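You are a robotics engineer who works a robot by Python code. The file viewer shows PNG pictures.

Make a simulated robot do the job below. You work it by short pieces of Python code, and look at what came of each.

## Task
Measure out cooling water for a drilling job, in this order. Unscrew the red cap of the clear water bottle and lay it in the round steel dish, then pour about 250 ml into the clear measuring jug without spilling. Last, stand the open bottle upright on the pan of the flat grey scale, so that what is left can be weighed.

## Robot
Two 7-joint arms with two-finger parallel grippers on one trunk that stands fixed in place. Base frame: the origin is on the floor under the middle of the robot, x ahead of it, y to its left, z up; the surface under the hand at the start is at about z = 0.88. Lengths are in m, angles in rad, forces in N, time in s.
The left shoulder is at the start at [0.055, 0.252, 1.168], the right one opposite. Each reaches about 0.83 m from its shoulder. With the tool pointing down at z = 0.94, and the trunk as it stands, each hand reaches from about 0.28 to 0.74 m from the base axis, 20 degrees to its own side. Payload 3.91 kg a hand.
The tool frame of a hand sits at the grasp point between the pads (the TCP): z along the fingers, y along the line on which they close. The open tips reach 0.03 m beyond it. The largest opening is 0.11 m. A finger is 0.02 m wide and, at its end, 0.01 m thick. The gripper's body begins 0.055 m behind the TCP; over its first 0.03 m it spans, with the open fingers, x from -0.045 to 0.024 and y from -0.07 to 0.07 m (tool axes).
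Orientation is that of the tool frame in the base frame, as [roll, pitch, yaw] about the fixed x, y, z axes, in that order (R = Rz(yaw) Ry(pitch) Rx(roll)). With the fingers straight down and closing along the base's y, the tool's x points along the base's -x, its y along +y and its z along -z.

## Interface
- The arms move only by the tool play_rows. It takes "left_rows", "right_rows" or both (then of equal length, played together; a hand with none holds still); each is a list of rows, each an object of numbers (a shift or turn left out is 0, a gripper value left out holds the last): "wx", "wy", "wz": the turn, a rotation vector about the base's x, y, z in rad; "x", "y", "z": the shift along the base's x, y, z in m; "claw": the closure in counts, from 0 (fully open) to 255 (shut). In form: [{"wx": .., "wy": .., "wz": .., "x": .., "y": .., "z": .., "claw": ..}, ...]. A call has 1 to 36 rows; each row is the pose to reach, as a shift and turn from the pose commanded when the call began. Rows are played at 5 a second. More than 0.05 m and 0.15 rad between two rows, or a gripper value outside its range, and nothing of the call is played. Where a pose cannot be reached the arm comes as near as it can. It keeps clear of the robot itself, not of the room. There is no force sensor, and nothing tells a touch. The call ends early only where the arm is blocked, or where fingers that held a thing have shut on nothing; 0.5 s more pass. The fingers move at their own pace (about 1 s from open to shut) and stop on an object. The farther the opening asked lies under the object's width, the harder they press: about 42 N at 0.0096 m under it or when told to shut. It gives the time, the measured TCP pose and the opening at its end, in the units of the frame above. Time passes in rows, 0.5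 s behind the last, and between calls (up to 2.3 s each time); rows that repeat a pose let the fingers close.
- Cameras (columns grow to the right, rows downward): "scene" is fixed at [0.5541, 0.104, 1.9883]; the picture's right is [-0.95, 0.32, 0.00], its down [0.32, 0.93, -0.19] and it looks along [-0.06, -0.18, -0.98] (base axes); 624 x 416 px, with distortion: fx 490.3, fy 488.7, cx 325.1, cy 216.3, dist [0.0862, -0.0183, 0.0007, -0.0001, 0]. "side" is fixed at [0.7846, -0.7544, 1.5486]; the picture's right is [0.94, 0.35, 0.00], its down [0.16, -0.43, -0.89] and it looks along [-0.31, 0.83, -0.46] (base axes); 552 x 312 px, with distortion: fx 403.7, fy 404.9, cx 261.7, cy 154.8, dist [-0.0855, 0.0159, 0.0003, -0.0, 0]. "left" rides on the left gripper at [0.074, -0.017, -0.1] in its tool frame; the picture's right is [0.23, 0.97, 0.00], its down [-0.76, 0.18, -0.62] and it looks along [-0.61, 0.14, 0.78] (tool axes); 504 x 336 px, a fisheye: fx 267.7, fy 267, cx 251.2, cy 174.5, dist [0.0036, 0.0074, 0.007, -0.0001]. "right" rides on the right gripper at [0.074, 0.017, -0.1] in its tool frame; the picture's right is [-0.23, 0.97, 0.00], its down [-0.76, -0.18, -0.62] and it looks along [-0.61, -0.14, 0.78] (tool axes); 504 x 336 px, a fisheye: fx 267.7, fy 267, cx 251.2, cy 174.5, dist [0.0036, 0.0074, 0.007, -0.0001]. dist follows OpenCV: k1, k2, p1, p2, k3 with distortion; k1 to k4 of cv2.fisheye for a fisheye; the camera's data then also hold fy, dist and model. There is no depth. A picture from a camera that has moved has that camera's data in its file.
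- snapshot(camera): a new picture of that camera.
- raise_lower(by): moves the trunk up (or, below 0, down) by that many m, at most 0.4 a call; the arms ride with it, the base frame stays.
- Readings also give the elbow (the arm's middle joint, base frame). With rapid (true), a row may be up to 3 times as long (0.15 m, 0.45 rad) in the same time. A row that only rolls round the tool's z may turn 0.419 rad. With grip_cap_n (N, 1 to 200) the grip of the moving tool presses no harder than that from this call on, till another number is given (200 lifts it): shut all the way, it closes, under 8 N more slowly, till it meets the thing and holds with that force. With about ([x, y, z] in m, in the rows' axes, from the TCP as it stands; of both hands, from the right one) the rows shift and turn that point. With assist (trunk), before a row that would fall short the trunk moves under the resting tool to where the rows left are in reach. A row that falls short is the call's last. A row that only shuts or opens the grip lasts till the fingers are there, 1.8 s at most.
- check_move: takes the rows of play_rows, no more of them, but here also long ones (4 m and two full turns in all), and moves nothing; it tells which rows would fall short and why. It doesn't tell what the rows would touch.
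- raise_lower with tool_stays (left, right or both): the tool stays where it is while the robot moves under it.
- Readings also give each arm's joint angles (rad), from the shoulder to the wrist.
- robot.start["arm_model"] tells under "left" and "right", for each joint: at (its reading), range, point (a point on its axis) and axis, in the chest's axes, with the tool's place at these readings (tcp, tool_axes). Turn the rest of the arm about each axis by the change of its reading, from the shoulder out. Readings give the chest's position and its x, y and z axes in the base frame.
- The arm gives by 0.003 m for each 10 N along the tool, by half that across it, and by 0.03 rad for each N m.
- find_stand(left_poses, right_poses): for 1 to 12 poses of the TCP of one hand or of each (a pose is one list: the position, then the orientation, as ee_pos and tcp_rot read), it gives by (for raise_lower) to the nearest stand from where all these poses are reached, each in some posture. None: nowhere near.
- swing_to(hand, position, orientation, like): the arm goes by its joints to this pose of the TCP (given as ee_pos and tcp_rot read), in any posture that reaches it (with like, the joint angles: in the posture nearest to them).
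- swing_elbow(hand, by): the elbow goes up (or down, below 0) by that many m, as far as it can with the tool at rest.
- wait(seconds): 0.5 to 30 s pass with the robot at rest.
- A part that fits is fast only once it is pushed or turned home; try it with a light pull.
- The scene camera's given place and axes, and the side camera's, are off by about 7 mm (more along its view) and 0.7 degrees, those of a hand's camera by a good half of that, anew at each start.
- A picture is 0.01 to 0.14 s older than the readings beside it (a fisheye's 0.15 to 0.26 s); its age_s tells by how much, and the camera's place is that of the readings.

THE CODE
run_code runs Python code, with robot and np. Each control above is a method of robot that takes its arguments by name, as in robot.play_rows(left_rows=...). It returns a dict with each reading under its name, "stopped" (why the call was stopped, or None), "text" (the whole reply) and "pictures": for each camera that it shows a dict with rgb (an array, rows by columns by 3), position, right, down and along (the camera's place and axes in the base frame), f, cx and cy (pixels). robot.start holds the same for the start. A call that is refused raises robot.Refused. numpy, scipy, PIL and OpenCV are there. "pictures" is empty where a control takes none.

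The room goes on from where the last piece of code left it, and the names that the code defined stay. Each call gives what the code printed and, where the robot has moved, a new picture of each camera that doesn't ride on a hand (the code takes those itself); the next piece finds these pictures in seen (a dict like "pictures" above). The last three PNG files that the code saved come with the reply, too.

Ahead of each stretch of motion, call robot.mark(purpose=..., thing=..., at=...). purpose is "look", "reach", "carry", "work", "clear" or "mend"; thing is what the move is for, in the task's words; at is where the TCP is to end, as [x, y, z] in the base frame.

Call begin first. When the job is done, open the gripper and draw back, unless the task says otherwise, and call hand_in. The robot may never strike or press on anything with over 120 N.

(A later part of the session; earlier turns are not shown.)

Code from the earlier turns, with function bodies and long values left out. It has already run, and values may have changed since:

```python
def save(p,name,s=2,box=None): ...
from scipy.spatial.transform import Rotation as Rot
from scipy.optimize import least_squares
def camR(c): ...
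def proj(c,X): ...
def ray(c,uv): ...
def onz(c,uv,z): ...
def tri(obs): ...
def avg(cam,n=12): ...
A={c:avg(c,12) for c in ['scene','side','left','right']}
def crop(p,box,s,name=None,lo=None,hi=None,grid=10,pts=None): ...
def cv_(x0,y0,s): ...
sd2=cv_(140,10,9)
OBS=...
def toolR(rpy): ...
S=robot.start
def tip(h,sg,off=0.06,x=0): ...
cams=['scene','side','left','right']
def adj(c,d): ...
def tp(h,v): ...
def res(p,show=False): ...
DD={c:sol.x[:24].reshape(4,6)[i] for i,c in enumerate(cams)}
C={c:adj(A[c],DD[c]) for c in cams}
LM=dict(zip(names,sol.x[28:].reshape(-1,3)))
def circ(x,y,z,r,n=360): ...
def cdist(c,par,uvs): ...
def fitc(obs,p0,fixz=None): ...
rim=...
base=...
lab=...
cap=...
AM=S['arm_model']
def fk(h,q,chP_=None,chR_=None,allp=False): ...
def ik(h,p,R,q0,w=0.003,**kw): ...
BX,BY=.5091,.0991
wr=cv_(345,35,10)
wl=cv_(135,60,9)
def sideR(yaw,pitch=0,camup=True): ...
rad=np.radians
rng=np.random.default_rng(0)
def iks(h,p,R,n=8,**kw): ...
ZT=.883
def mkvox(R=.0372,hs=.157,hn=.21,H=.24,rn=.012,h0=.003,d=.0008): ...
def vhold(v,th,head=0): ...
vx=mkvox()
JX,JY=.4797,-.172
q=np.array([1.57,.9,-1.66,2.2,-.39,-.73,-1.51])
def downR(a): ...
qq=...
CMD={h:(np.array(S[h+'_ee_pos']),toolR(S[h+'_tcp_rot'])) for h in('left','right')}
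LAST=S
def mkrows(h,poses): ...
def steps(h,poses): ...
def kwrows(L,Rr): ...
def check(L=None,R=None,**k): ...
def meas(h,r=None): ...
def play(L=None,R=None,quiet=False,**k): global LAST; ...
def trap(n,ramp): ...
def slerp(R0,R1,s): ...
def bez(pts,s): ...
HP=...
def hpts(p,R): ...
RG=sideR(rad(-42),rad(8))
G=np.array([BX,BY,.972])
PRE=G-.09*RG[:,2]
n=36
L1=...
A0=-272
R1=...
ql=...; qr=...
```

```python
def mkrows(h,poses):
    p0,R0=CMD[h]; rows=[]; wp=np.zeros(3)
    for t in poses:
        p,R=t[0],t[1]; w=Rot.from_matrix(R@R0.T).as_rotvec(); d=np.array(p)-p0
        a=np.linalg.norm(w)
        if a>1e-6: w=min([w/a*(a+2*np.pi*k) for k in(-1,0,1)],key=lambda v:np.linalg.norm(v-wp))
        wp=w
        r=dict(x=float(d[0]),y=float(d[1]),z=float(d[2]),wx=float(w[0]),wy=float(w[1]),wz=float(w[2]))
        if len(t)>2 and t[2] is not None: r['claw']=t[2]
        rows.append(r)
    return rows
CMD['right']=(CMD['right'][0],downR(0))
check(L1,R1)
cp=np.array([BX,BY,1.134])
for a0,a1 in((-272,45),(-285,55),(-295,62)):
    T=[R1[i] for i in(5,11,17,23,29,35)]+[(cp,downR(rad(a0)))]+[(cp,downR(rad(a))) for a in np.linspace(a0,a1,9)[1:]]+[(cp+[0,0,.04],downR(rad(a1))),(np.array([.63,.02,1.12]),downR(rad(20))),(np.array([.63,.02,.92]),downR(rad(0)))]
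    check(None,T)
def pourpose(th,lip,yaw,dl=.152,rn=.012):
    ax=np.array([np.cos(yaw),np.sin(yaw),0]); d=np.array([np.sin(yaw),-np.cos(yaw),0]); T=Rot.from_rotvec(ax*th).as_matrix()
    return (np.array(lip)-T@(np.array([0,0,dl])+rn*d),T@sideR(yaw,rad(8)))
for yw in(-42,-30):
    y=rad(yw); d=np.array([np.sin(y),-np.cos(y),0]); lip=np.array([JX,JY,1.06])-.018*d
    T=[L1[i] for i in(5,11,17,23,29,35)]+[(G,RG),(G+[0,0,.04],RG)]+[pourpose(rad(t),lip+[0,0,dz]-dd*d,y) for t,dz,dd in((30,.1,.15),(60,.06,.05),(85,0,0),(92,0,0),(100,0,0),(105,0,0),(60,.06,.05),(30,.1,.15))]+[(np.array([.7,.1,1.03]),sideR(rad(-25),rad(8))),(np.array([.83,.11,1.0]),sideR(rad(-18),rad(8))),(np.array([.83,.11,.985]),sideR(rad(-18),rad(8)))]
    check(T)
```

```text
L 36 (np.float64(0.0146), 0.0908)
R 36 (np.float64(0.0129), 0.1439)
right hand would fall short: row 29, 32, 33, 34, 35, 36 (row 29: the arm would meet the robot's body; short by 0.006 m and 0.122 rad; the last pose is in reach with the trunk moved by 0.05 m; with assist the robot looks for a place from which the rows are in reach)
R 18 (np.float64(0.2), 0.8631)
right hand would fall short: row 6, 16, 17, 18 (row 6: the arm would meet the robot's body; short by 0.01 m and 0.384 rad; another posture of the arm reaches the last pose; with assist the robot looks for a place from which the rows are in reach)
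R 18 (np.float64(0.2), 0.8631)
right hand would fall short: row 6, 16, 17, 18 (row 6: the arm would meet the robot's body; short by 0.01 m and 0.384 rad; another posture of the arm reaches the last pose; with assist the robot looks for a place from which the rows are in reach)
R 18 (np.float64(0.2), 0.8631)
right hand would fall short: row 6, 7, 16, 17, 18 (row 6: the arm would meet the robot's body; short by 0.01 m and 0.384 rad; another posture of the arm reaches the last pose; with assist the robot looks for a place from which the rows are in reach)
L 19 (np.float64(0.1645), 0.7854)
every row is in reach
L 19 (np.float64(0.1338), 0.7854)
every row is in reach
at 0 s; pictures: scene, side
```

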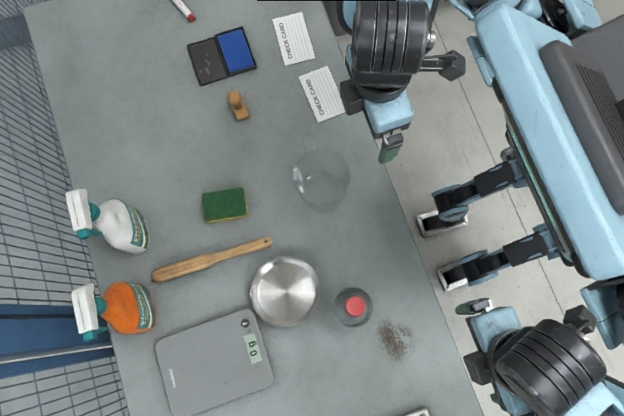

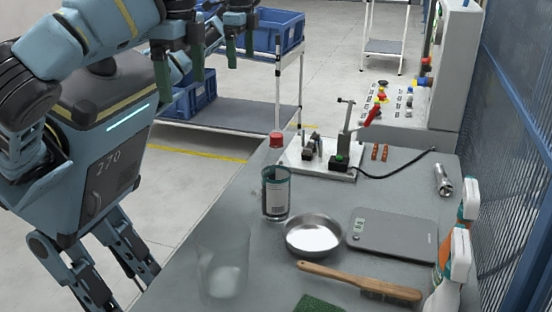

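```python
def rpy(R): return Rot.from_matrix(R).as_euler('xyz').tolist()
def pl(t): return list(map(float,t[0]))+rpy(t[1])
for hz in(1.175,1.165):
    R1=[(bez([CMD['right'][0],[.47,-.11,1.22],[BX,.0,hz],[BX,BY,hz]],s),downR(rad(A0)*u)) for s,u in zip(trap(n,10),trap(n,3))]
    check(None,R1); check(L1,R1)
    a0,a1=-272,45
    T=[R1[i] for i in(5,11,17,23,29,35)]+[(cp,downR(rad(a0)))]+[(cp,downR(rad(a))) for a in np.linspace(a0,a1,9)[1:]]+[(cp+[0,0,.02],downR(rad(a1))),(cp+[0,0,.035],downR(rad(a1))),(np.array([.56,.06,1.17]),downR(rad(40))),(np.array([.61,.02,1.1]),downR(rad(20))),(np.array([.63,.02,1.0]),downR(rad(0))),(np.array([.63,.02,.92]),downR(rad(0)))]
    check(None,T)
print(robot.find_stand(left_poses=[pl((G,RG)),pl(pourpose(rad(97),lip,y)),pl((np.array([.83,.11,.985]),sideR(rad(-18),rad(8))))],right_poses=[pl((cp+[0,0,.055],downR(rad(-272)))),pl((cp,downR(0))),pl((np.array([.63,.02,.92]),downR(0)))])['text'])
```

```text
R 36 (np.float64(0.0137), 0.1439)
right hand would fall short: row 31, 36 (row 31: the arm would meet the robot's body; short by 0.006 m and 0.14 rad; the last pose is in reach with the trunk moved by 0.05 m; with assist the robot looks for a place from which the rows are in reach)
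L 36 (np.float64(0.0146), 0.0908)
R 36 (np.float64(0.0137), 0.1439)
right hand would fall short: row 31, 36 (row 31: the arm would meet the robot's body; short by 0.006 m and 0.14 rad; the last pose is in reach with the trunk moved by 0.05 m; with assist the robot looks for a place from which the rows are in reach)
R 21 (np.float64(0.102), 0.8631)
right hand would fall short: row 6 (row 6: the arm would meet the robot's body; short by 0.022 m and 0.646 rad; another posture of the arm reaches the last pose; with assist the robot looks for a place from which the rows are in reach)
R 36 (np.float64(0.014), 0.1439)
right hand would fall short: row 31 (row 31: the arm would meet the robot's body; short by 0.006 m and 0.14 rad; another posture of the arm reaches the last pose; with assist the robot looks for a place from which the rows are in reach)
L 36 (np.float64(0.0146), 0.0908)
R 36 (np.float64(0.014), 0.1439)
right hand would fall short: row 31 (row 31: the arm would meet the robot's body; short by 0.006 m and 0.14 rad; another posture of the arm reaches the last pose; with assist the robot looks for a place from which the rows are in reach)
R 21 (np.float64(0.102), 0.8631)
right hand would fall short: row 6 (row 6: the arm would meet the robot's body; short by 0.022 m and 0.646 rad; another posture of the arm reaches the last pose; with assist the robot looks for a place from which the rows are in reach)
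by: None
at 0 s; pictures: scene, side
```

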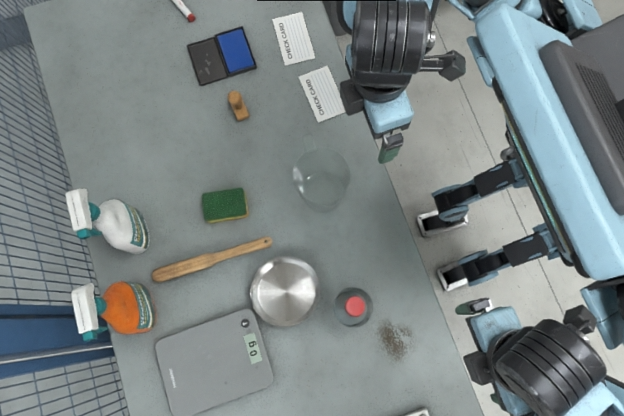

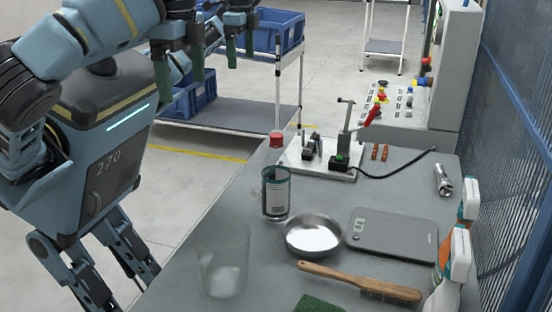

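```python
def ck(L=None,R=None):
    return robot.check_move(**kwrows(L,R))['text'][:150]
for hz in(1.165,1.175,1.19):
  for a in(0,-135,-272):
    T=[(bez([CMD['right'][0],[.47,-.11,1.22],[BX,-.02,hz]],s),downR(rad(a)*s)) for s in np.linspace(0,1,13)[1:]]+[(np.array([BX,y_,hz]),downR(rad(a))) for y_ in np.linspace(-.02,BY,13)[1:]]+[(np.array([BX,BY,z]),downR(rad(a))) for z in np.linspace(hz,1.134,5)[1:]]
    print(hz,a,ck(None,T))
```

```text
1.165 0 right hand would fall short: row 24 (row 24: the arm would meet the robot's body; short by 0.006 m and 0.0 rad; another posture of the arm reaches the
1.165 -135 right hand would fall short: row 23 (row 23: the arm would meet the robot's body; short by 0.01 m and 0.0 rad; another posture of the arm reaches the 
1.165 -272 right hand would fall short: row 23 (row 23: the arm would meet the robot's body; short by 0.01 m and 0.0 rad; another posture of the arm reaches the 
1.175 0 right hand would fall short: row 24 (row 24: the arm would meet the robot's body; short by 0.01 m and 0.0 rad; another posture of the arm reaches the 
1.175 -135 right hand would fall short: row 24 (row 24: the arm would meet the robot's body; short by 0.009 m and 0.0 rad; another posture of the arm reaches the
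1.175 -272 right hand would fall short: row 22, 24 (row 22: the arm would meet the robot's body; short by 0.004 m and 0.0 rad; another posture of the arm reaches
1.19 0 right hand would fall short: row 23, 24, 25, 26 (row 23: the arm would meet the robot's body; short by 0.006 m and 0.0 rad; another posture of the arm
1.19 -135 right hand would fall short: row 22, 24, 25 (row 22: the arm would meet the robot's body; short by 0.005 m and 0.0 rad; another posture of the arm rea
1.19 -272 right hand would fall short: row 22, 24, 25 (row 22: the arm would meet the robot's body; short by 0.006 m and 0.0 rad; another posture of the arm rea
at 0 s; pictures: scene, side
```

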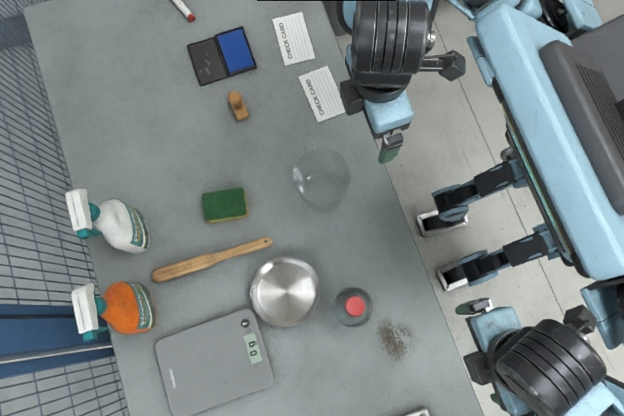

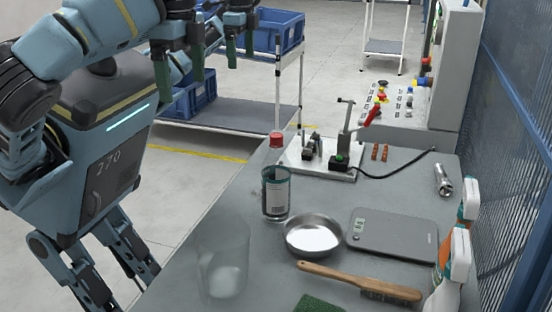

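```python
UX,UY=.49,.015; LIFT=.010
cp=np.array([UX,UY,1.134+LIFT])
R1=[(bez([CMD['right'][0],[.46,-.09,1.26],[UX,UY,1.22],[UX,UY,1.195]],s),downR(rad(A0)*u),int(100*s)) for s,u in zip(trap(n,10),trap(n,3))]
check(L1,R1)
for a0,a1 in((-272,45),(-285,55),(-295,62)):
    T=[R1[i][:2] for i in(5,11,17,23,29,35)]+[(cp,downR(rad(a0)))]+[(cp,downR(rad(a))) for a in np.linspace(a0,a1,9)[1:]]+[(cp+[0,0,.02],downR(rad(a1))),(cp+[0,0,.045],downR(rad(a1))),(np.array([.56,.0,1.185]),downR(rad(40))),(np.array([.62,.0,1.1]),downR(rad(20))),(np.array([.63,.02,1.0]),downR(rad(0))),(np.array([.63,.02,.92]),downR(rad(0)))]
    print(a0,a1,ck(None,T))
```

```text
L 36 (np.float64(0.0146), 0.0908)
R 36 (np.float64(0.0117), 0.1439)
every row is in reach
-272 45 every row is in reach
-285 55 every row is in reach
-295 62 every row is in reach
at 0 s; pictures: scene, side
```

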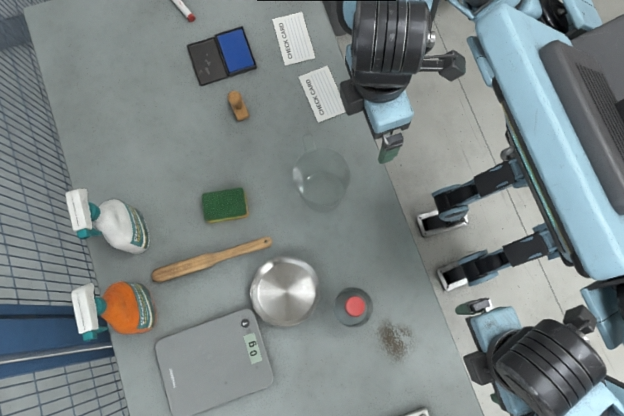

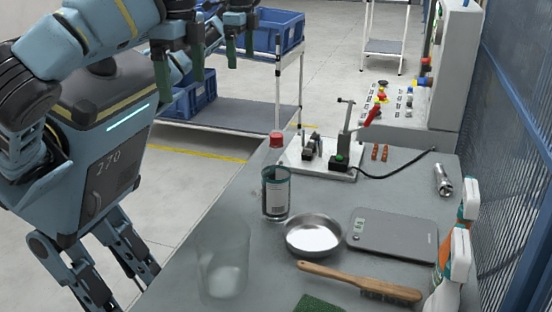

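```python
robot.mark(purpose='reach',thing='clear water bottle',at=G.tolist())
play(L1,R1)
def hcam(h,n=3): return adj(avg(h,n),DD[h])
pl_=hcam('left',3); pr_=hcam('right',4)
ov=np.vstack([circ(BX,BY,1.019,.039,60),circ(BX,BY,ZT+.005,.039,60),circ(BX,BY,1.126,.017,30)])
crop(pl_,(0,0,504,336),2.5,'a.png',grid=20,pts=proj(pl_,ov))
crop(pr_,(0,0,504,336),2.5,'b.png',grid=20,pts=proj(pr_,ov))
```

```text
t: 7.7
left_ee_pos: [0.4412, 0.1574, 0.9843]
left_tcp_rot: [-3.135, -1.43, -0.739]
left_grip_width: 0.1103
left_joint angles: [1.92, 1.166, -2.138, 2.382, -0.82, -0.623, -1.087]
left_elbow: [0.2096, 0.5472, 1.1402]
right_ee_pos: [0.4909, 0.0166, 1.1957]
right_tcp_rot: [3.141, -0.001, -1.605]
right_grip_width: 0.0669
right_joint angles: [2.735, 0.021, -2.035, 1.243, -0.723, 1.494, 2.604]
right_elbow: [0.3057, -0.2311, 1.3895]
left joints allow a turn about the tool's z of: [2.094, -6.283]
right joints allow a turn about the tool's z of: [0.524, -5.76]
trunk travel left (down, up): [-0.429, 0.085]
chest position: [0.0357, -0.0001, 1.1771]
chest axes: [[0.9168, 0.0, -0.3993], [0.0, 1.0, 0.0], [0.3993, 0.0, 0.9168]]
left err mm [-1.7 -1.3 -0.2] deg [0.08 0.01 0.03]
right err mm [0.9 1.6 0.7] deg [-0.06  0.04  0.04]
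at 8 s; pictures: scene, side, a.png, b.png
```

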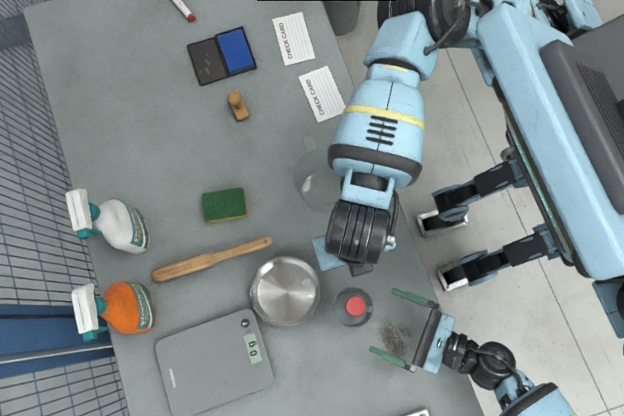

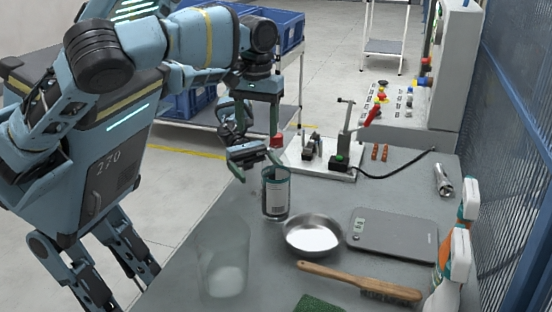

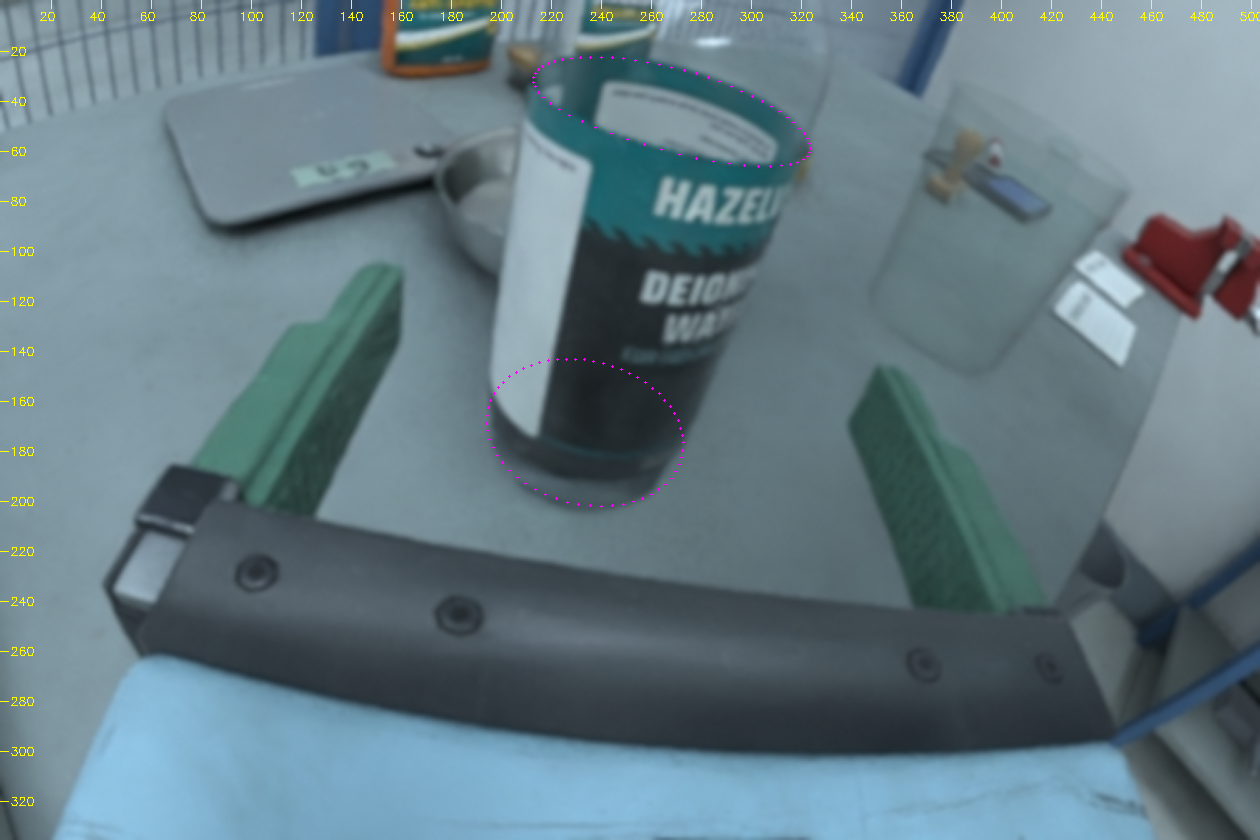

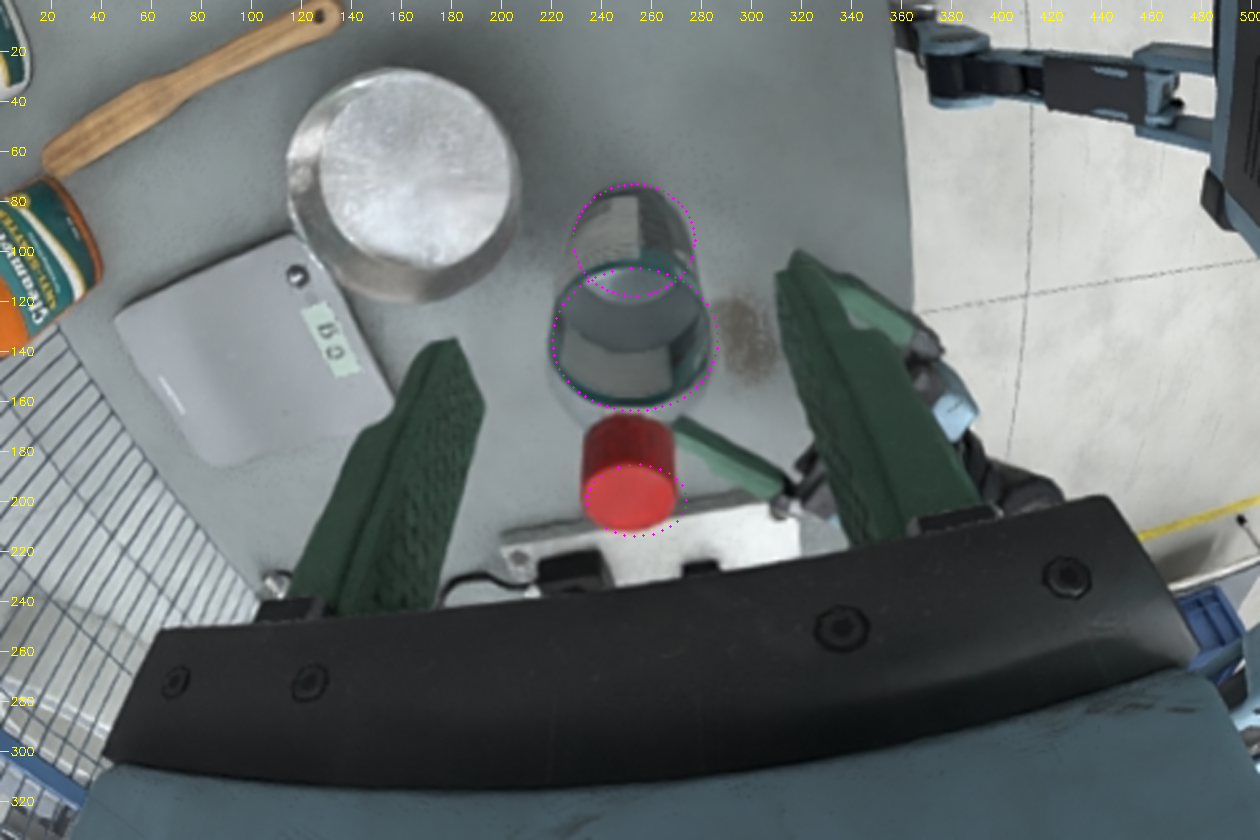

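```python
V1={'left':avg('left',4),'right':avg('right',4),'side':avg('side',4),'scene':avg('scene',3)}; S1=LAST
for h in('left','right'): print(h,fk(h,LAST[h+'_joint angles'],np.array(LAST['chest position']),np.array(LAST['chest axes']).T)[0].round(4),CMD[h][0].round(4))
crop(V1['right'],(100,0,330,235),5,'a.png')
crop(V1['left'],(330,20,470,160),8,'b.png',70,190)
crop(V1['side'],(215,90,305,190),11,'c.png')
```

```text
left [0.4405 0.159  0.9854] [0.4429 0.1587 0.9845]
right [0.4893 0.0162 1.1962] [0.49  0.015 1.195]
at 8 s; pictures: a.png, b.png, c.png
```

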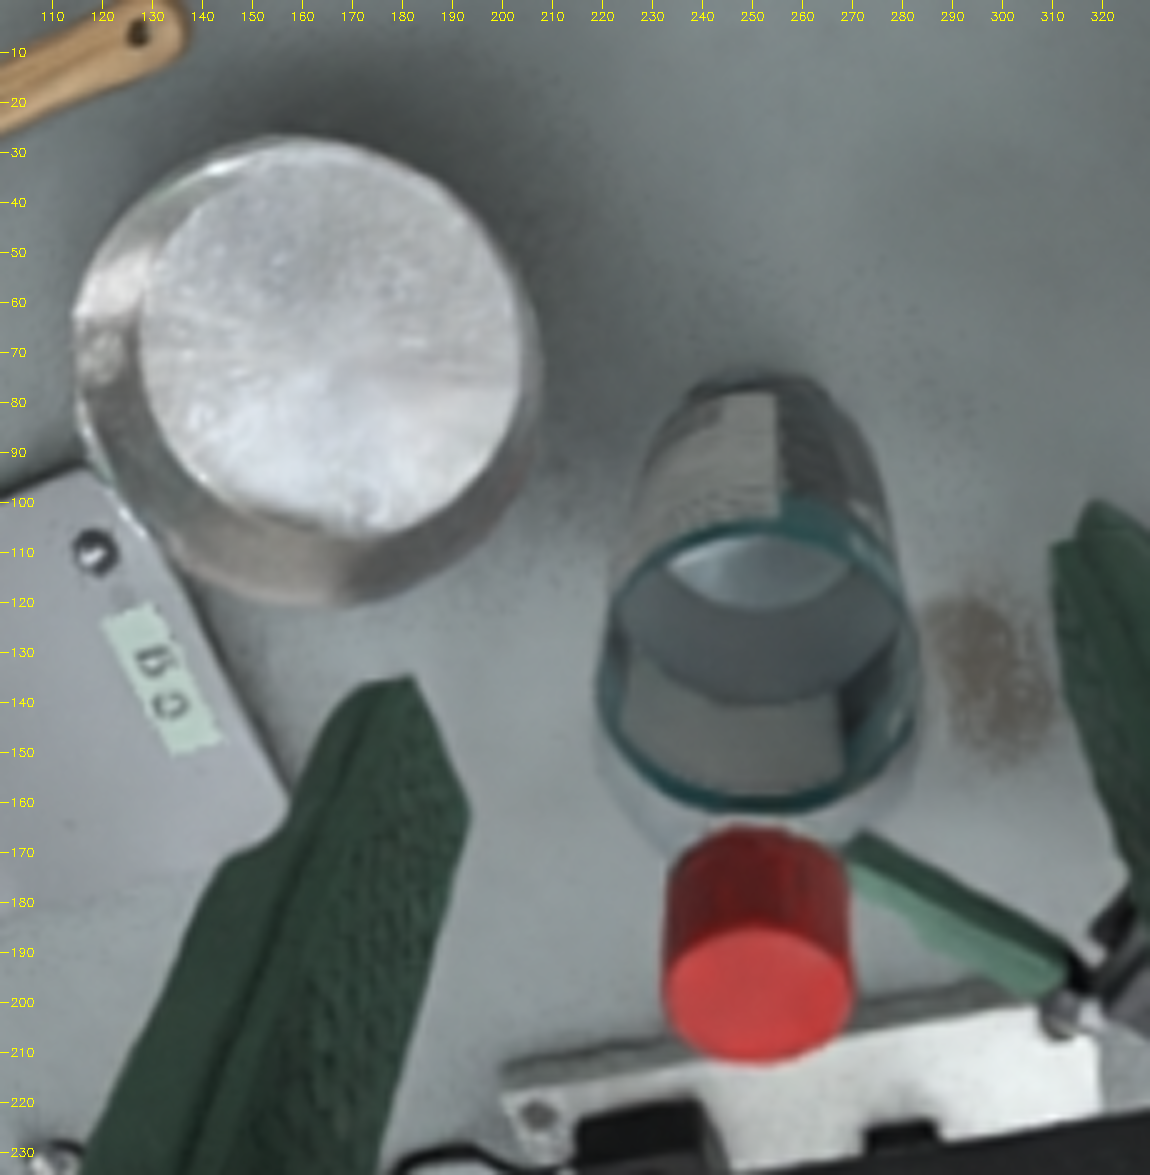

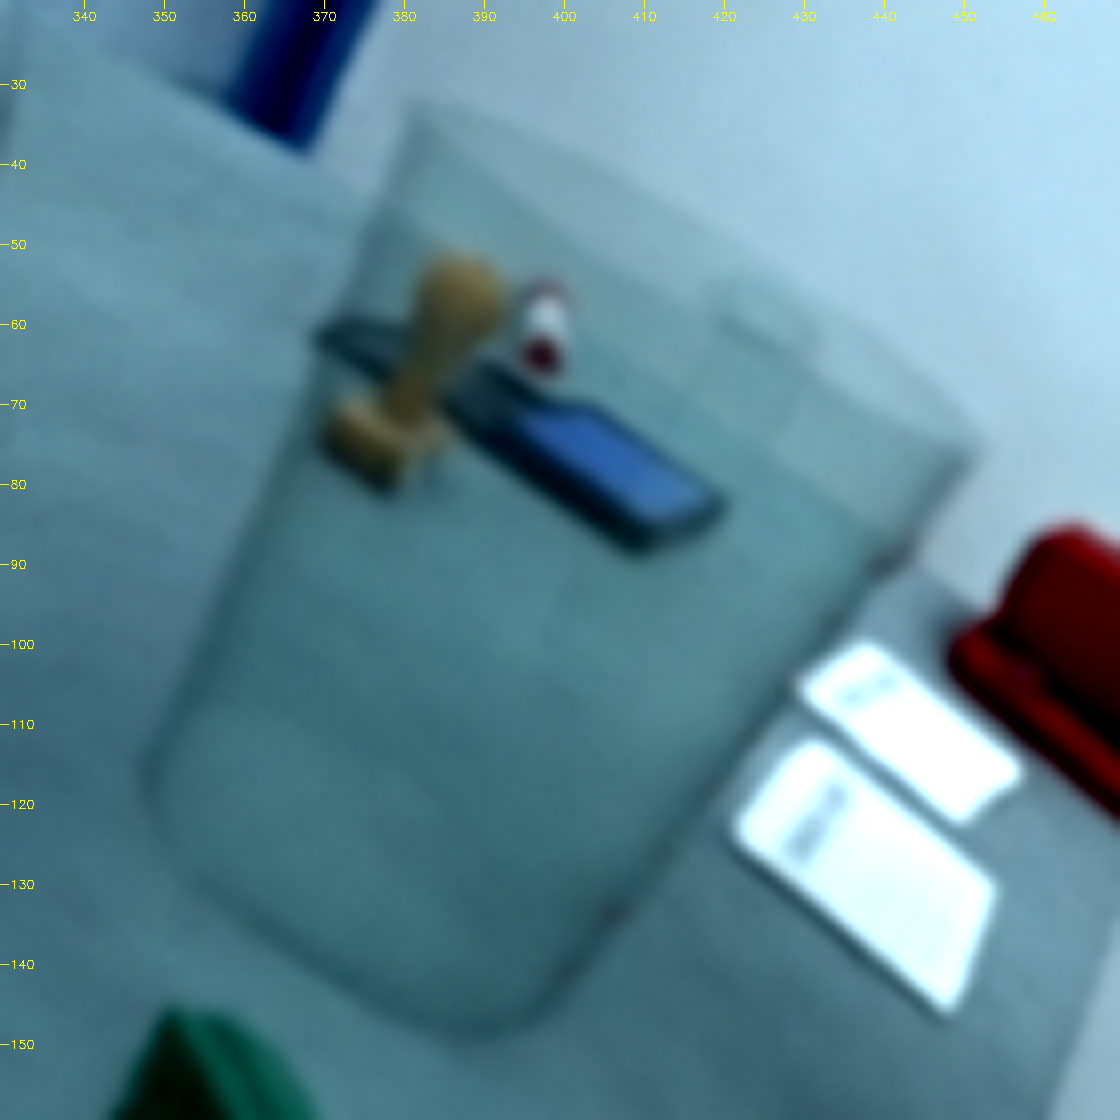

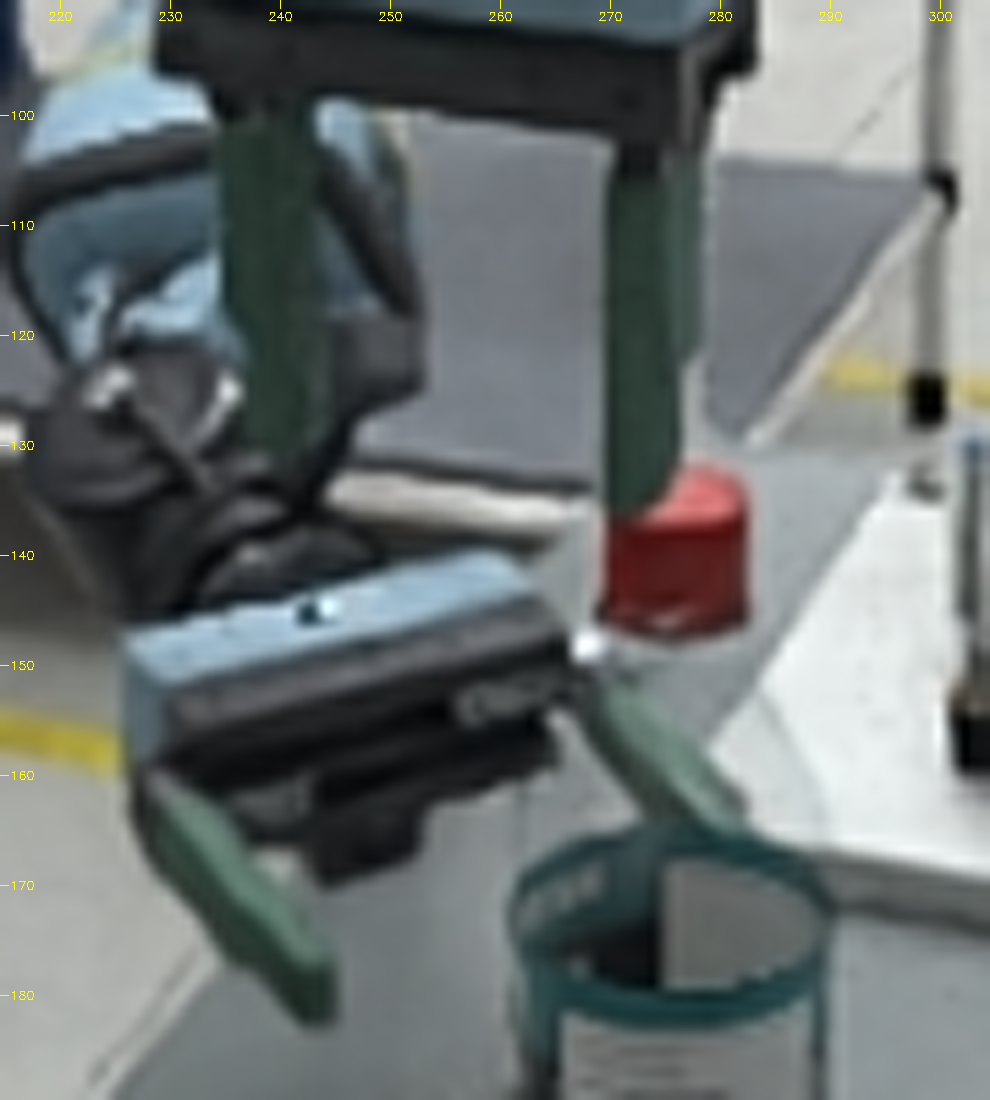

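```python
ra=cv_(100,0,5); la=cv_(330,20,8); lb=cv_(0,0,2.5); sa=cv_(215,90,11)
VIEWS={c:(c,A[c]) for c in cams}; VIEWS['r1']=('right',V1['right']); VIEWS['l1']=('left',V1['left'])
for k,uv in dict(hole=ra(139,34),btn=ra(96,552),disp=ra(161,680),bolt2=ra(538,1115),bolt1=ra(1063,1015),captop=ra(758,997)).items(): OBS[k]['r1']=uv
for k,uv in dict(c1a=la(730,832),c1b=la(948,1018),c1c=la(1000,884),c1d=la(808,732),c2a=la(795,688),c2b=la(958,826),c2c=la(1024,772),c2d=la(866,636),pen=la(541,355),btn=lb(428,150),disp=lb(344,170)).items(): OBS[k]['l1']=uv
def tpS(St,h,v): return np.array(St[h+'_ee_pos'])+toolR(St[h+'_tcp_rot'])@np.array(v)
def BA(show=True):
    global DD,CV,LM,C
    names=list(OBS); hv=[v for v in VIEWS if VIEWS[v][0] in('left','right')]
    X0=np.array([LM[k] if k in LM else tri([(VIEWS[c][1],uv) for c,uv in OBS[k].items()])[0] for k in names])
    nh=len(hv)
    def build(p):
        D=p[:24].reshape(4,6); E=p[28:28+6*nh].reshape(nh,6)
        C0={v:adj(pp,D[cams.index(c)]) for v,(c,pp) in VIEWS.items()}
        return D,E,C0,{v:(adj(C0[v],E[hv.index(v)]) if v in hv else C0[v]) for v in VIEWS}
    def res(p,show=False):
        D,E,C0,Cv=build(p); L,h,w,zt=p[24:28]; X=p[28+6*nh:].reshape(-1,3); r=[]
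        for i,c in enumerate(cams):
            k=1 if i<2 else .55
            r+=list(D[i,:3]/(np.array([.004,.004,.007])*k))+list(D[i,3:]/(np.radians(.45)*k))
        r+=list((E[:,:3]/.0007).ravel())+list((E[:,3:]/.0012).ravel())
        for k,x in zip(names,X):
            sg=1.0 if k.startswith('sp') else .4
            for c,uv in OBS[k].items(): r+=list((proj(Cv[c],x)[0]-uv)/sg)
            if k[0]=='c' and k[1] in '12': r.append((x[2]-zt)/.0005)
            if show: print(k,x.round(4),np.abs([proj(Cv[c],x)[0]-uv for c,uv in OBS[k].items()]).max().round(1))
        h1=h-(.1102-.0669)/2
        F=[('side',S,'right',[0,-h-.007,L],sd2(237,830)),('side',S,'right',[0,h+.002,L],sd2(530,645)),('side',S,'left',[0,-h-.007,L],sd2(832,527)),('side',S,'left',[0,h+.002,L],sd2(987,428)),
       ('right',S,'right',[w,-h,L],(151,144.5)),('right',S,'right',[-w,-h,L],(161.5,169.5)),('right',S,'right',[w,h,L],(349.1,102.5)),('right',S,'right',[-w,h,L],(350.9,133.1)),
       ('r1',S1,'right',[w,-h1,L],ra(414,675)),('r1',S1,'right',[-w,-h1,L],ra(472,812)),('r1',S1,'right',[w,h1,L],ra(1048,545)),('r1',S1,'right',[-w,h1,L],ra(1060,695)),
       ('left',S,'left',[w,-h,L],(160.1,105.9)),('left',S,'left',[-w,-h,L],(160.1,137.5)),('left',S,'left',[w,h,L],(351.2,147.2)),('left',S,'left',[-w,h,L],(339.5,169.5))]
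        for c,St,hh,v,uv in F:
            e=proj(C0[c],tpS(St,hh,v))[0]-uv; r+=list(e/(0.7 if c=='side' else 1.2))
            if show: print(c,e.round(1),end=';')
        r+=[(L-.029)/.002,(h-.0555)/.001,(w-.01)/.001,(zt-.881)/.004]
        return np.array(r)
    p0=np.r_[np.concatenate([DD[c] for c in cams]),.028,.056,.0095,.883,np.zeros(6*nh),X0.ravel()]
    sol=least_squares(res,p0,x_scale=.01,loss='soft_l1'); res(sol.x,show)
    D,E,C0,CV=build(sol.x); DD={c:D[i] for i,c in enumerate(cams)}; C={c:CV[c] for c in cams}
    LM=dict(zip(names,sol.x[28+6*nh:].reshape(-1,3)))
    print()
    for c in cams: print(c,DD[c][:3].round(4),np.degrees(DD[c][3:]).round(2))
    print(sol.x[24:28],(E*1e3).round(1))
BA()
def relink(obs,vs): return [(CV[v],uv) for (c,uv),v in zip(obs,vs)]
rim=relink(rim[:3],['side','right','scene'])+[(CV['l1'],[la(418,100),la(988,452),la(720,225)])]
base=relink(base[:4],['right','scene','left','side'])
lab=relink(lab[:3],['side','right','scene'])+[(CV['r1'],[ra(*p) for p in[(597,690),(920,680),(760,813),(760,531),(650,775),(870,770)]]),(CV['l1'],[lb(*p) for p in[(533,76),(812,146),(600,57),(740,85),(760,166),(620,136)]])]
print('rim',fitc(rim,[.49,-.16,1.03,.056]));print('base',fitc(base,[.49,-.16,.885,.045]));print('lab',fitc(lab,[.509,.1,1.02,.038]))
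print('water',fitc([(CV['r1'],[ra(*p) for p in[(760,704),(680,683),(630,635),(840,683),(890,630)]]),(CV['right'],[wr(*p) for p in[(597,350),(570,435),(470,520),(588,290)]]),(CV['left'],[wl(*p) for p in[(255,520),(330,552),(420,545)]])],[BX,BY,.97,.037]))
print('cap',fitc(relink(cap,['side','right','scene'])+[(CV['r1'],[ra(*p) for p in[(662,997),(854,992),(758,1066),(758,928)]])],[.509,.1,1.125,.018]))
```

```text
hole [ 0.6387 -0.0982  0.9162] 1.0
btn [0.7374 0.0532 0.8967] 0.3
green [0.6317 0.385  0.9354] 0.2
bolt1 [0.4464 0.3538 0.898 ] 0.6
bolt2 [0.6755 0.3527 0.9017] 1.8
captop [0.5108 0.0994 1.1248] 0.3
disp [0.7381 0.1087 0.8943] 0.6
c1a [ 0.4367 -0.3364  0.8819] 0.4
c1b [ 0.3608 -0.3405  0.8816] 0.5
c1c [ 0.368  -0.4687  0.882 ] 0.6
c1d [ 0.444  -0.4651  0.8819] 0.3
c2a [ 0.4642 -0.5028  0.8818] 1.4
c2b [ 0.3889 -0.4972  0.8818] 0.2
c2c [ 0.38   -0.6248  0.8818] 0.1
c2d [ 0.457  -0.6302  0.8819] 0.8
pen [ 0.6434 -0.6947  0.8872] 0.3
blue [0.4835 0.4987 0.9584] 0.2
blue2 [0.5586 0.4382 0.9577] 0.4
sp1 [ 0.6629 -0.1728  0.9047] 0.9
sp2 [ 0.7549 -0.1894  0.9078] 1.1
sp3 [ 0.7435 -0.2528  0.9081] 0.4
side [-0.2  0.2];side [-0.2 -0.1];side [ 0.2 -0. ];side [ 0.3 -0.7];right [-1.9 -3.9];right [ 0.3 -3.5];right [-0.6 -2.6];right [-1.2 -2.5];r1 [0.7 2. ];r1 [0.6 1.5];r1 [-0.1  2.5];r1 [1.2 2.9];left [0.2 0.8];left [-1.2 -1.8];left [ 0.4 -1. ];left [-0.2  0.9];
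scene [ 0.0009 -0.0017  0.0028] [-0.49  0.79 -0.51]
side [ 0.0003  0.001  -0.0139] [ 0.54 -0.35 -0.89]
left [-0.0022 -0.0015 -0.001 ] [0.16 0.21 0.02]
right [ 0.0017 -0.0003  0.006 ] [-0.01 -0.    0.2 ]
[0.02882727 0.05594754 0.00940951 0.8818171 ] [[ 0.1  0.2 -0.2  0.2 -0.1 -0. ]
 [ 0.1 -0.1  0.  -0.6  1.  -1.1]
 [ 0.2  0.2 -0.1  0.6 -1.1  1.6]
 [-0.  -0.1  0.5  0.1  0.2  0.1]]
rim (array([ 0.4811, -0.1723,  1.0223,  0.0593]), array([-0.5, -0.8, -0.5, -0.7, -0.8, -0.5, -1.2,  1.3,  1.3,  0.7, -0.4,
       -0.6,  0.1,  0.5,  0.9,  0.8, -0.4,  0.4, -1.1,  0.5,  0.1,  0.3,
        0.3,  0.4,  0.6,  0.5,  0. , -1.1, -1.1, -2. ]))
base (array([ 0.4825, -0.1738,  0.8771,  0.0493]), array([ 0.5,  0.8, -0.3, -0.1, -0.2, -0.1, -0.5,  0.5, -0.1, -0.3, -0.3,
        0.9, -0.3, -0.5, -0.6,  0.4, -0.3, -0.1,  0.3,  0.4, -0.7, -0. ,
        0.3]))
lab (array([0.5106, 0.098 , 1.0182, 0.039 ]), array([ 0.2,  0.1, -0.5,  0.1,  0.7, -0.1, -0.7, -0.8, -0. ,  0. , -1.4,
       -0.9, -0.8, -0.3,  1. ,  0.3,  0.1,  0.3,  0.2,  1. , -0.4,  1.3,
       -0. ,  0.8,  0.2, -0.4,  0.6, -1.3, -0.3, -0.2]))
water (array([0.5111, 0.0999, 0.9632, 0.0387]), array([ 0. , -0.2, -0.6, -0.1,  0.1, -0.3, -0.3,  0.2,  0.2, -0.1,  0.2,
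        1. ]))
cap (array([0.5109, 0.0993, 1.1257, 0.0166]), array([-0.2, -0.3,  0.3,  0.3, -0.5, -0.1,  0.2, -0.4, -0.2, -0.4, -0.3,
        0.3,  0.1, -0.1,  0.5]))
at 8 s; pictures: none, as the robot has not moved
```

```python
OFF={'left':np.array([.074,-.017,-.1]),'right':np.array([.074,.017,-.1])}
for h in('left','right'):
    for St,pp in((S,A[h]),(S1,V1[h])):
        R=toolR(St[h+'_tcp_rot']); print(h,(pp['position']-R@OFF[h]).round(4),St[h+'_ee_pos'],(R.T@(pp['position']-St[h+'_ee_pos'])).round(4),(camR(pp)@R).round(4).tolist())
def tpS(St,h,v):
    pp=A[h] if St is S else V1[h]; R=toolR(St[h+'_tcp_rot'])
    return pp['position']+R@(np.array(v)-OFF[h])
BA()
rim=relink(rim,['side','right','scene','l1']); base=relink(base,['right','scene','left','side']); lab=relink(lab,['side','right','scene','r1','l1'])
print('rim',fitc(rim,[.49,-.16,1.03,.056])[0]);print('base',fitc(base,[.49,-.16,.885,.045])[0]);print('lab',fitc(lab,[.509,.1,1.02,.038])[0])
```

```text
left [0.3761 0.2139 1.2967] [0.3766, 0.2143, 1.2963] [ 0.0745 -0.0174 -0.1004] [[0.2256, 0.9742, 0.0027], [-0.7612, 0.1779, -0.6237], [-0.6081, 0.1387, 0.7817]]
left [0.4409 0.16   0.985 ] [0.4412, 0.1574, 0.9843] [ 0.0744 -0.0187 -0.102 ] [[0.2272, 0.9738, -0.0005], [-0.761, 0.1772, -0.6242], [-0.6079, 0.1421, 0.7812]]
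right [ 0.4087 -0.1419  1.3389] [0.408, -0.1426, 1.3373] [ 0.0733  0.0177 -0.1016] [[-0.2266, 0.9739, 0.0021], [-0.7618, -0.1759, -0.6234], [-0.6069, -0.1428, 0.7818]]
right [0.49   0.0156 1.1959] [0.4909, 0.0166, 1.1957] [ 0.0751  0.0179 -0.1002] [[-0.2257, 0.9742, 0.0028], [-0.763, -0.1749, -0.6224], [-0.6058, -0.1426, 0.7828]]
hole [ 0.6378 -0.0976  0.917 ] 1.0
btn [0.7365 0.0535 0.8974] 0.3
green [0.6309 0.3845 0.9362] 0.2
bolt1 [0.446  0.3534 0.899 ] 0.6
bolt2 [0.6745 0.3523 0.9026] 1.8
captop [0.5102 0.0995 1.1253] 0.3
disp [0.7372 0.1088 0.895 ] 0.6
c1a [ 0.4364 -0.3354  0.8825] 0.4
c1b [ 0.3607 -0.3396  0.8822] 0.5
c1c [ 0.3678 -0.4676  0.8826] 0.6
c1d [ 0.4437 -0.464   0.8825] 0.3
c2a [ 0.4638 -0.5016  0.8823] 1.4
c2b [ 0.3887 -0.4961  0.8823] 0.2
c2c [ 0.3798 -0.6234  0.8824] 0.1
c2d [ 0.4567 -0.6288  0.8825] 0.8
pen [ 0.6427 -0.6931  0.8878] 0.3
blue [0.4829 0.498  0.9592] 0.2
blue2 [0.5579 0.4377 0.9584] 0.4
sp1 [ 0.662  -0.1721  0.9056] 0.8
sp2 [ 0.754  -0.1887  0.9085] 1.1
sp3 [ 0.7426 -0.252   0.9087] 0.4
side [ 0.1 -0.1];side [ 0.  -0.3];side [-0.1  0.1];side [ 0.  -0.6];right [-2.  -1.6];right [ 0.3 -1.3];right [-0.1 -0.2];right [-0.8 -0.3];r1 [0.6 0.3];r1 [ 0.5 -0. ];r1 [-0.3  0.7];r1 [1.  1.2];left [0.2 0.8];left [-1.2 -1.8];left [ 0.4 -1. ];left [-0.3  0.8];
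scene [ 0.0012 -0.0018  0.0038] [-0.48  0.78 -0.5 ]
side [ 0.0012 -0.0005 -0.0124] [ 0.57 -0.29 -0.96]
left [-0.0025 -0.0019 -0.001 ] [0.18 0.18 0.01]
right [ 0.0024 -0.0005  0.006 ] [-0.02 -0.    0.19]
[0.02900713 0.05575304 0.00936191 0.88239924] [[ 0.1  0.2 -0.2  0.1 -0.   0. ]
 [ 0.1 -0.2  0.1 -0.7  1.1 -0.7]
 [ 0.1  0.5 -0.1  0.9 -1.1  1.8]
 [ 0.1 -0.1  0.4  0.2  0.1 -0. ]]
rim [ 0.4807 -0.1715  1.023   0.0591]
base [ 0.482  -0.173   0.8782  0.0492]
lab [0.5102 0.0984 1.0186 0.0389]
at 8 s; pictures: none, as the robot has not moved
```

```python
BX,BY=.5102,.099; ZT=.8815; JX,JY=.481,-.172
CMD['left']=(np.array([.441,.1588,.9847]),CMD['left'][1]); CMD['right']=(np.array([.4902,.016,1.1958]),CMD['right'][1])
G=np.array([BX,BY,.972])
p0=CMD['left'][0]
L2=[(p0+(G-p0)*s,RG) for s in trap(9,3)]+[(G,RG,255)]
robot.mark(purpose='reach',thing='clear water bottle',at=G.tolist())
play(L2)
pl_=hcam('left',2); pr_=hcam('right',2)
ov=np.vstack([circ(BX,BY,1.0186,.039,60),circ(BX,BY,1.1253,.0167,30)])
crop(pl_,(0,0,504,336),2,'a.png',grid=20,pts=proj(pl_,ov))
crop(pr_,(150,50,380,250),5,'b.png',grid=20,pts=proj(pr_,ov))
```

```text
t: 11.3
left_ee_pos: [0.5104, 0.0984, 0.9719]
left_tcp_rot: [3.139, -1.431, -0.73]
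left_grip_width: 0.0685
left_joint angles: [1.908, 0.867, -2.066, 2.147, -0.696, -0.674, -1.054]
left_elbow: [0.2893, 0.4863, 1.1347]
right_ee_pos: [0.4909, 0.0165, 1.1957]
right_tcp_rot: [3.141, -0.001, -1.602]
right_grip_width: 0.0669
right_joint angles: [2.738, 0.023, -2.033, 1.243, -0.723, 1.497, 2.602]
right_elbow: [0.3098, -0.2343, 1.3858]
left joints allow a turn about the tool's z of: [2.269, -6.283]
trunk travel left (down, up): [-0.429, 0.085]
chest position: [0.0379, -0.0008, 1.1749]
chest axes: [[0.9159, 0.0, -0.4014], [0.0, 1.0, 0.0], [0.4014, 0.0, 0.9159]]
left err mm [ 0.2 -0.6 -0.1] deg [-0.01  0.02  0.03]
right err mm [ 0.7  0.5 -0.1] deg [-0.06  0.04  0.21]
at 11 s; pictures: scene, side, a.png, b.png
```

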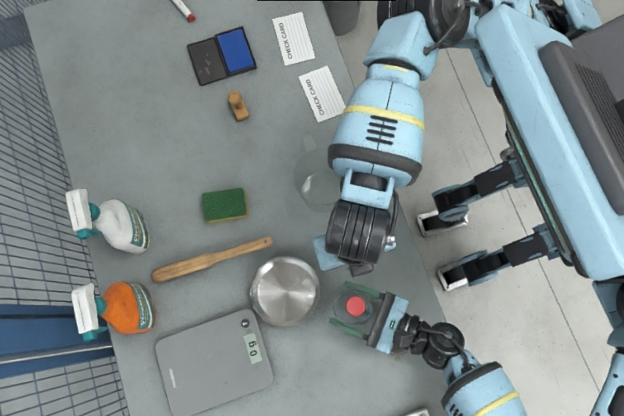

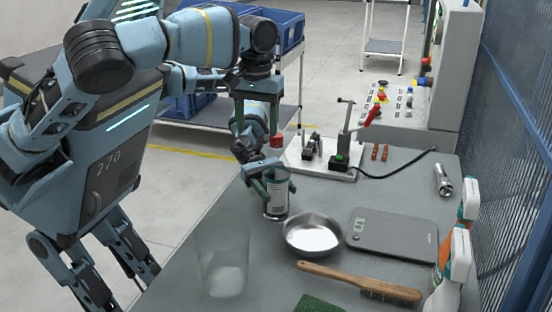

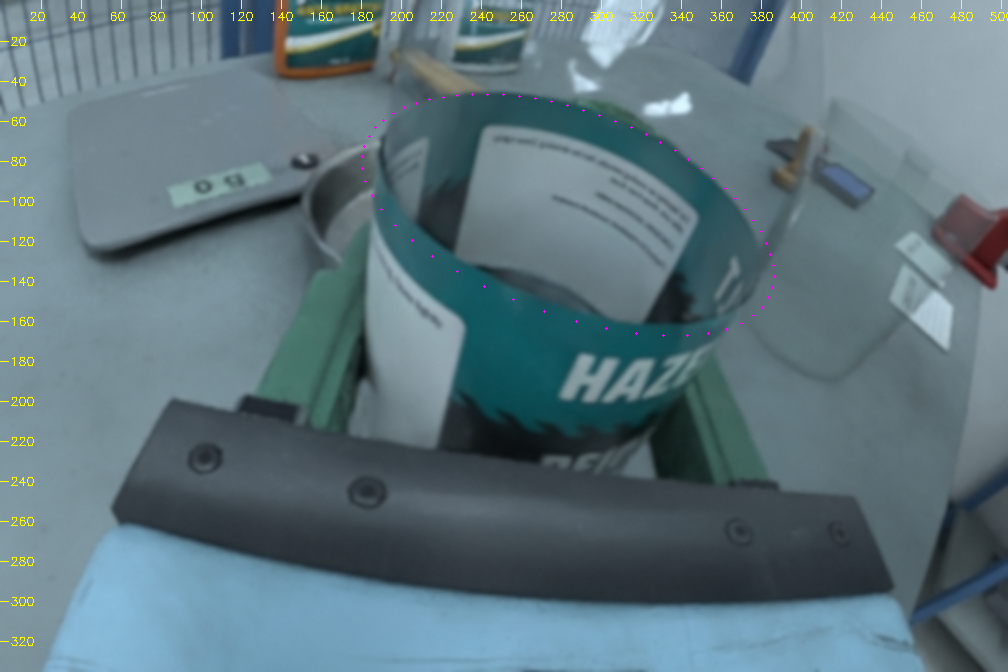

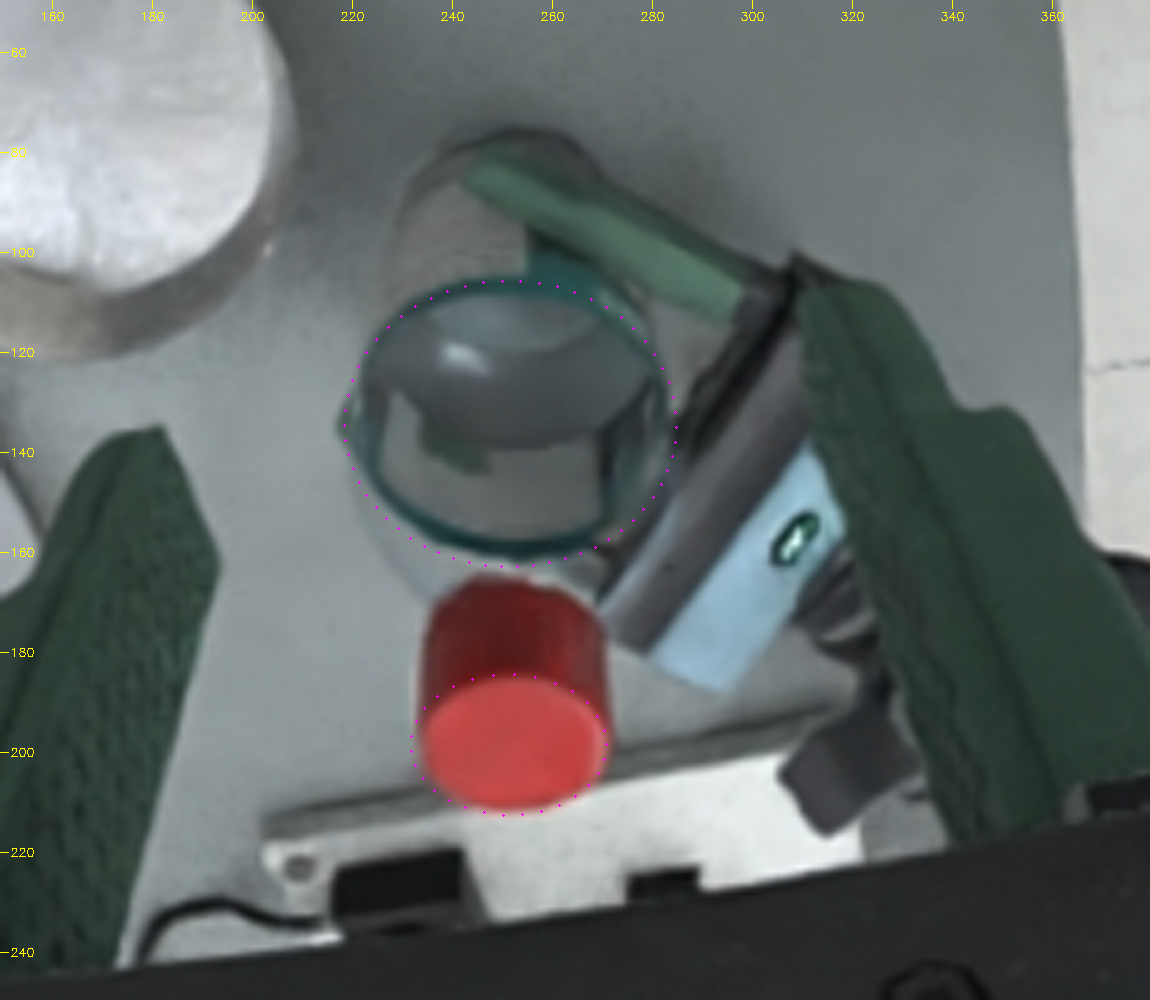

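```python
U=np.array([UX,UY,G[2]+LIFT])
L3=[(bez([G,G+[-.005,0,.02],U+[0,.03,0],U],s),RG,255) for s in trap(10,4)]
robot.mark(purpose='carry',thing='clear water bottle',at=U.tolist())
play(L3,grip_cap_n=20)
pl_=hcam('left',2); pr_=hcam('right',3); ps_=adj(avg('side',3),DD['side'])
ov=np.vstack([circ(UX,UY,1.0186+LIFT,.039,60),circ(UX,UY,1.1253+LIFT,.0167,30),circ(UX,UY,1.1+LIFT,.0167,30)])
crop(pl_,(0,0,504,336),2,'a.png',grid=20,pts=proj(pl_,ov))
crop(pr_,(150,0,380,200),5,'b.png',grid=20,pts=proj(pr_,ov))
crop(ps_,(205,110,305,250),8,'c.png',pts=proj(ps_,ov))
```

```text
t: 13.6
left_ee_pos: [0.4908, 0.0153, 0.983]
left_tcp_rot: [-3.136, -1.435, -0.738]
left_grip_width: 0.0726
left_joint angles: [1.911, 0.614, -2.047, 2.166, -0.49, -0.904, -1.187]
left_elbow: [0.3436, 0.4232, 1.135]
right_ee_pos: [0.4907, 0.0167, 1.1957]
right_tcp_rot: [3.141, -0.001, -1.602]
right_grip_width: 0.0669
right_joint angles: [2.735, 0.023, -2.033, 1.243, -0.723, 1.496, 2.602]
right_elbow: [0.307, -0.2349, 1.3863]
left joints allow a turn about the tool's z of: [2.269, -5.76]
trunk travel left (down, up): [-0.429, 0.085]
chest position: [0.0363, 0.0009, 1.176]
chest axes: [[0.9167, 0.0, -0.3996], [0.0, 1.0, -0.0001], [0.3996, 0.0001, 0.9167]]
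left err mm [0.8 0.3 1. ] deg [-0.11 -0.19  0.03]
right err mm [ 0.5  0.7 -0.1] deg [-0.06  0.04  0.21]
at 14 s; pictures: scene, side, a.png, b.png, c.png
```

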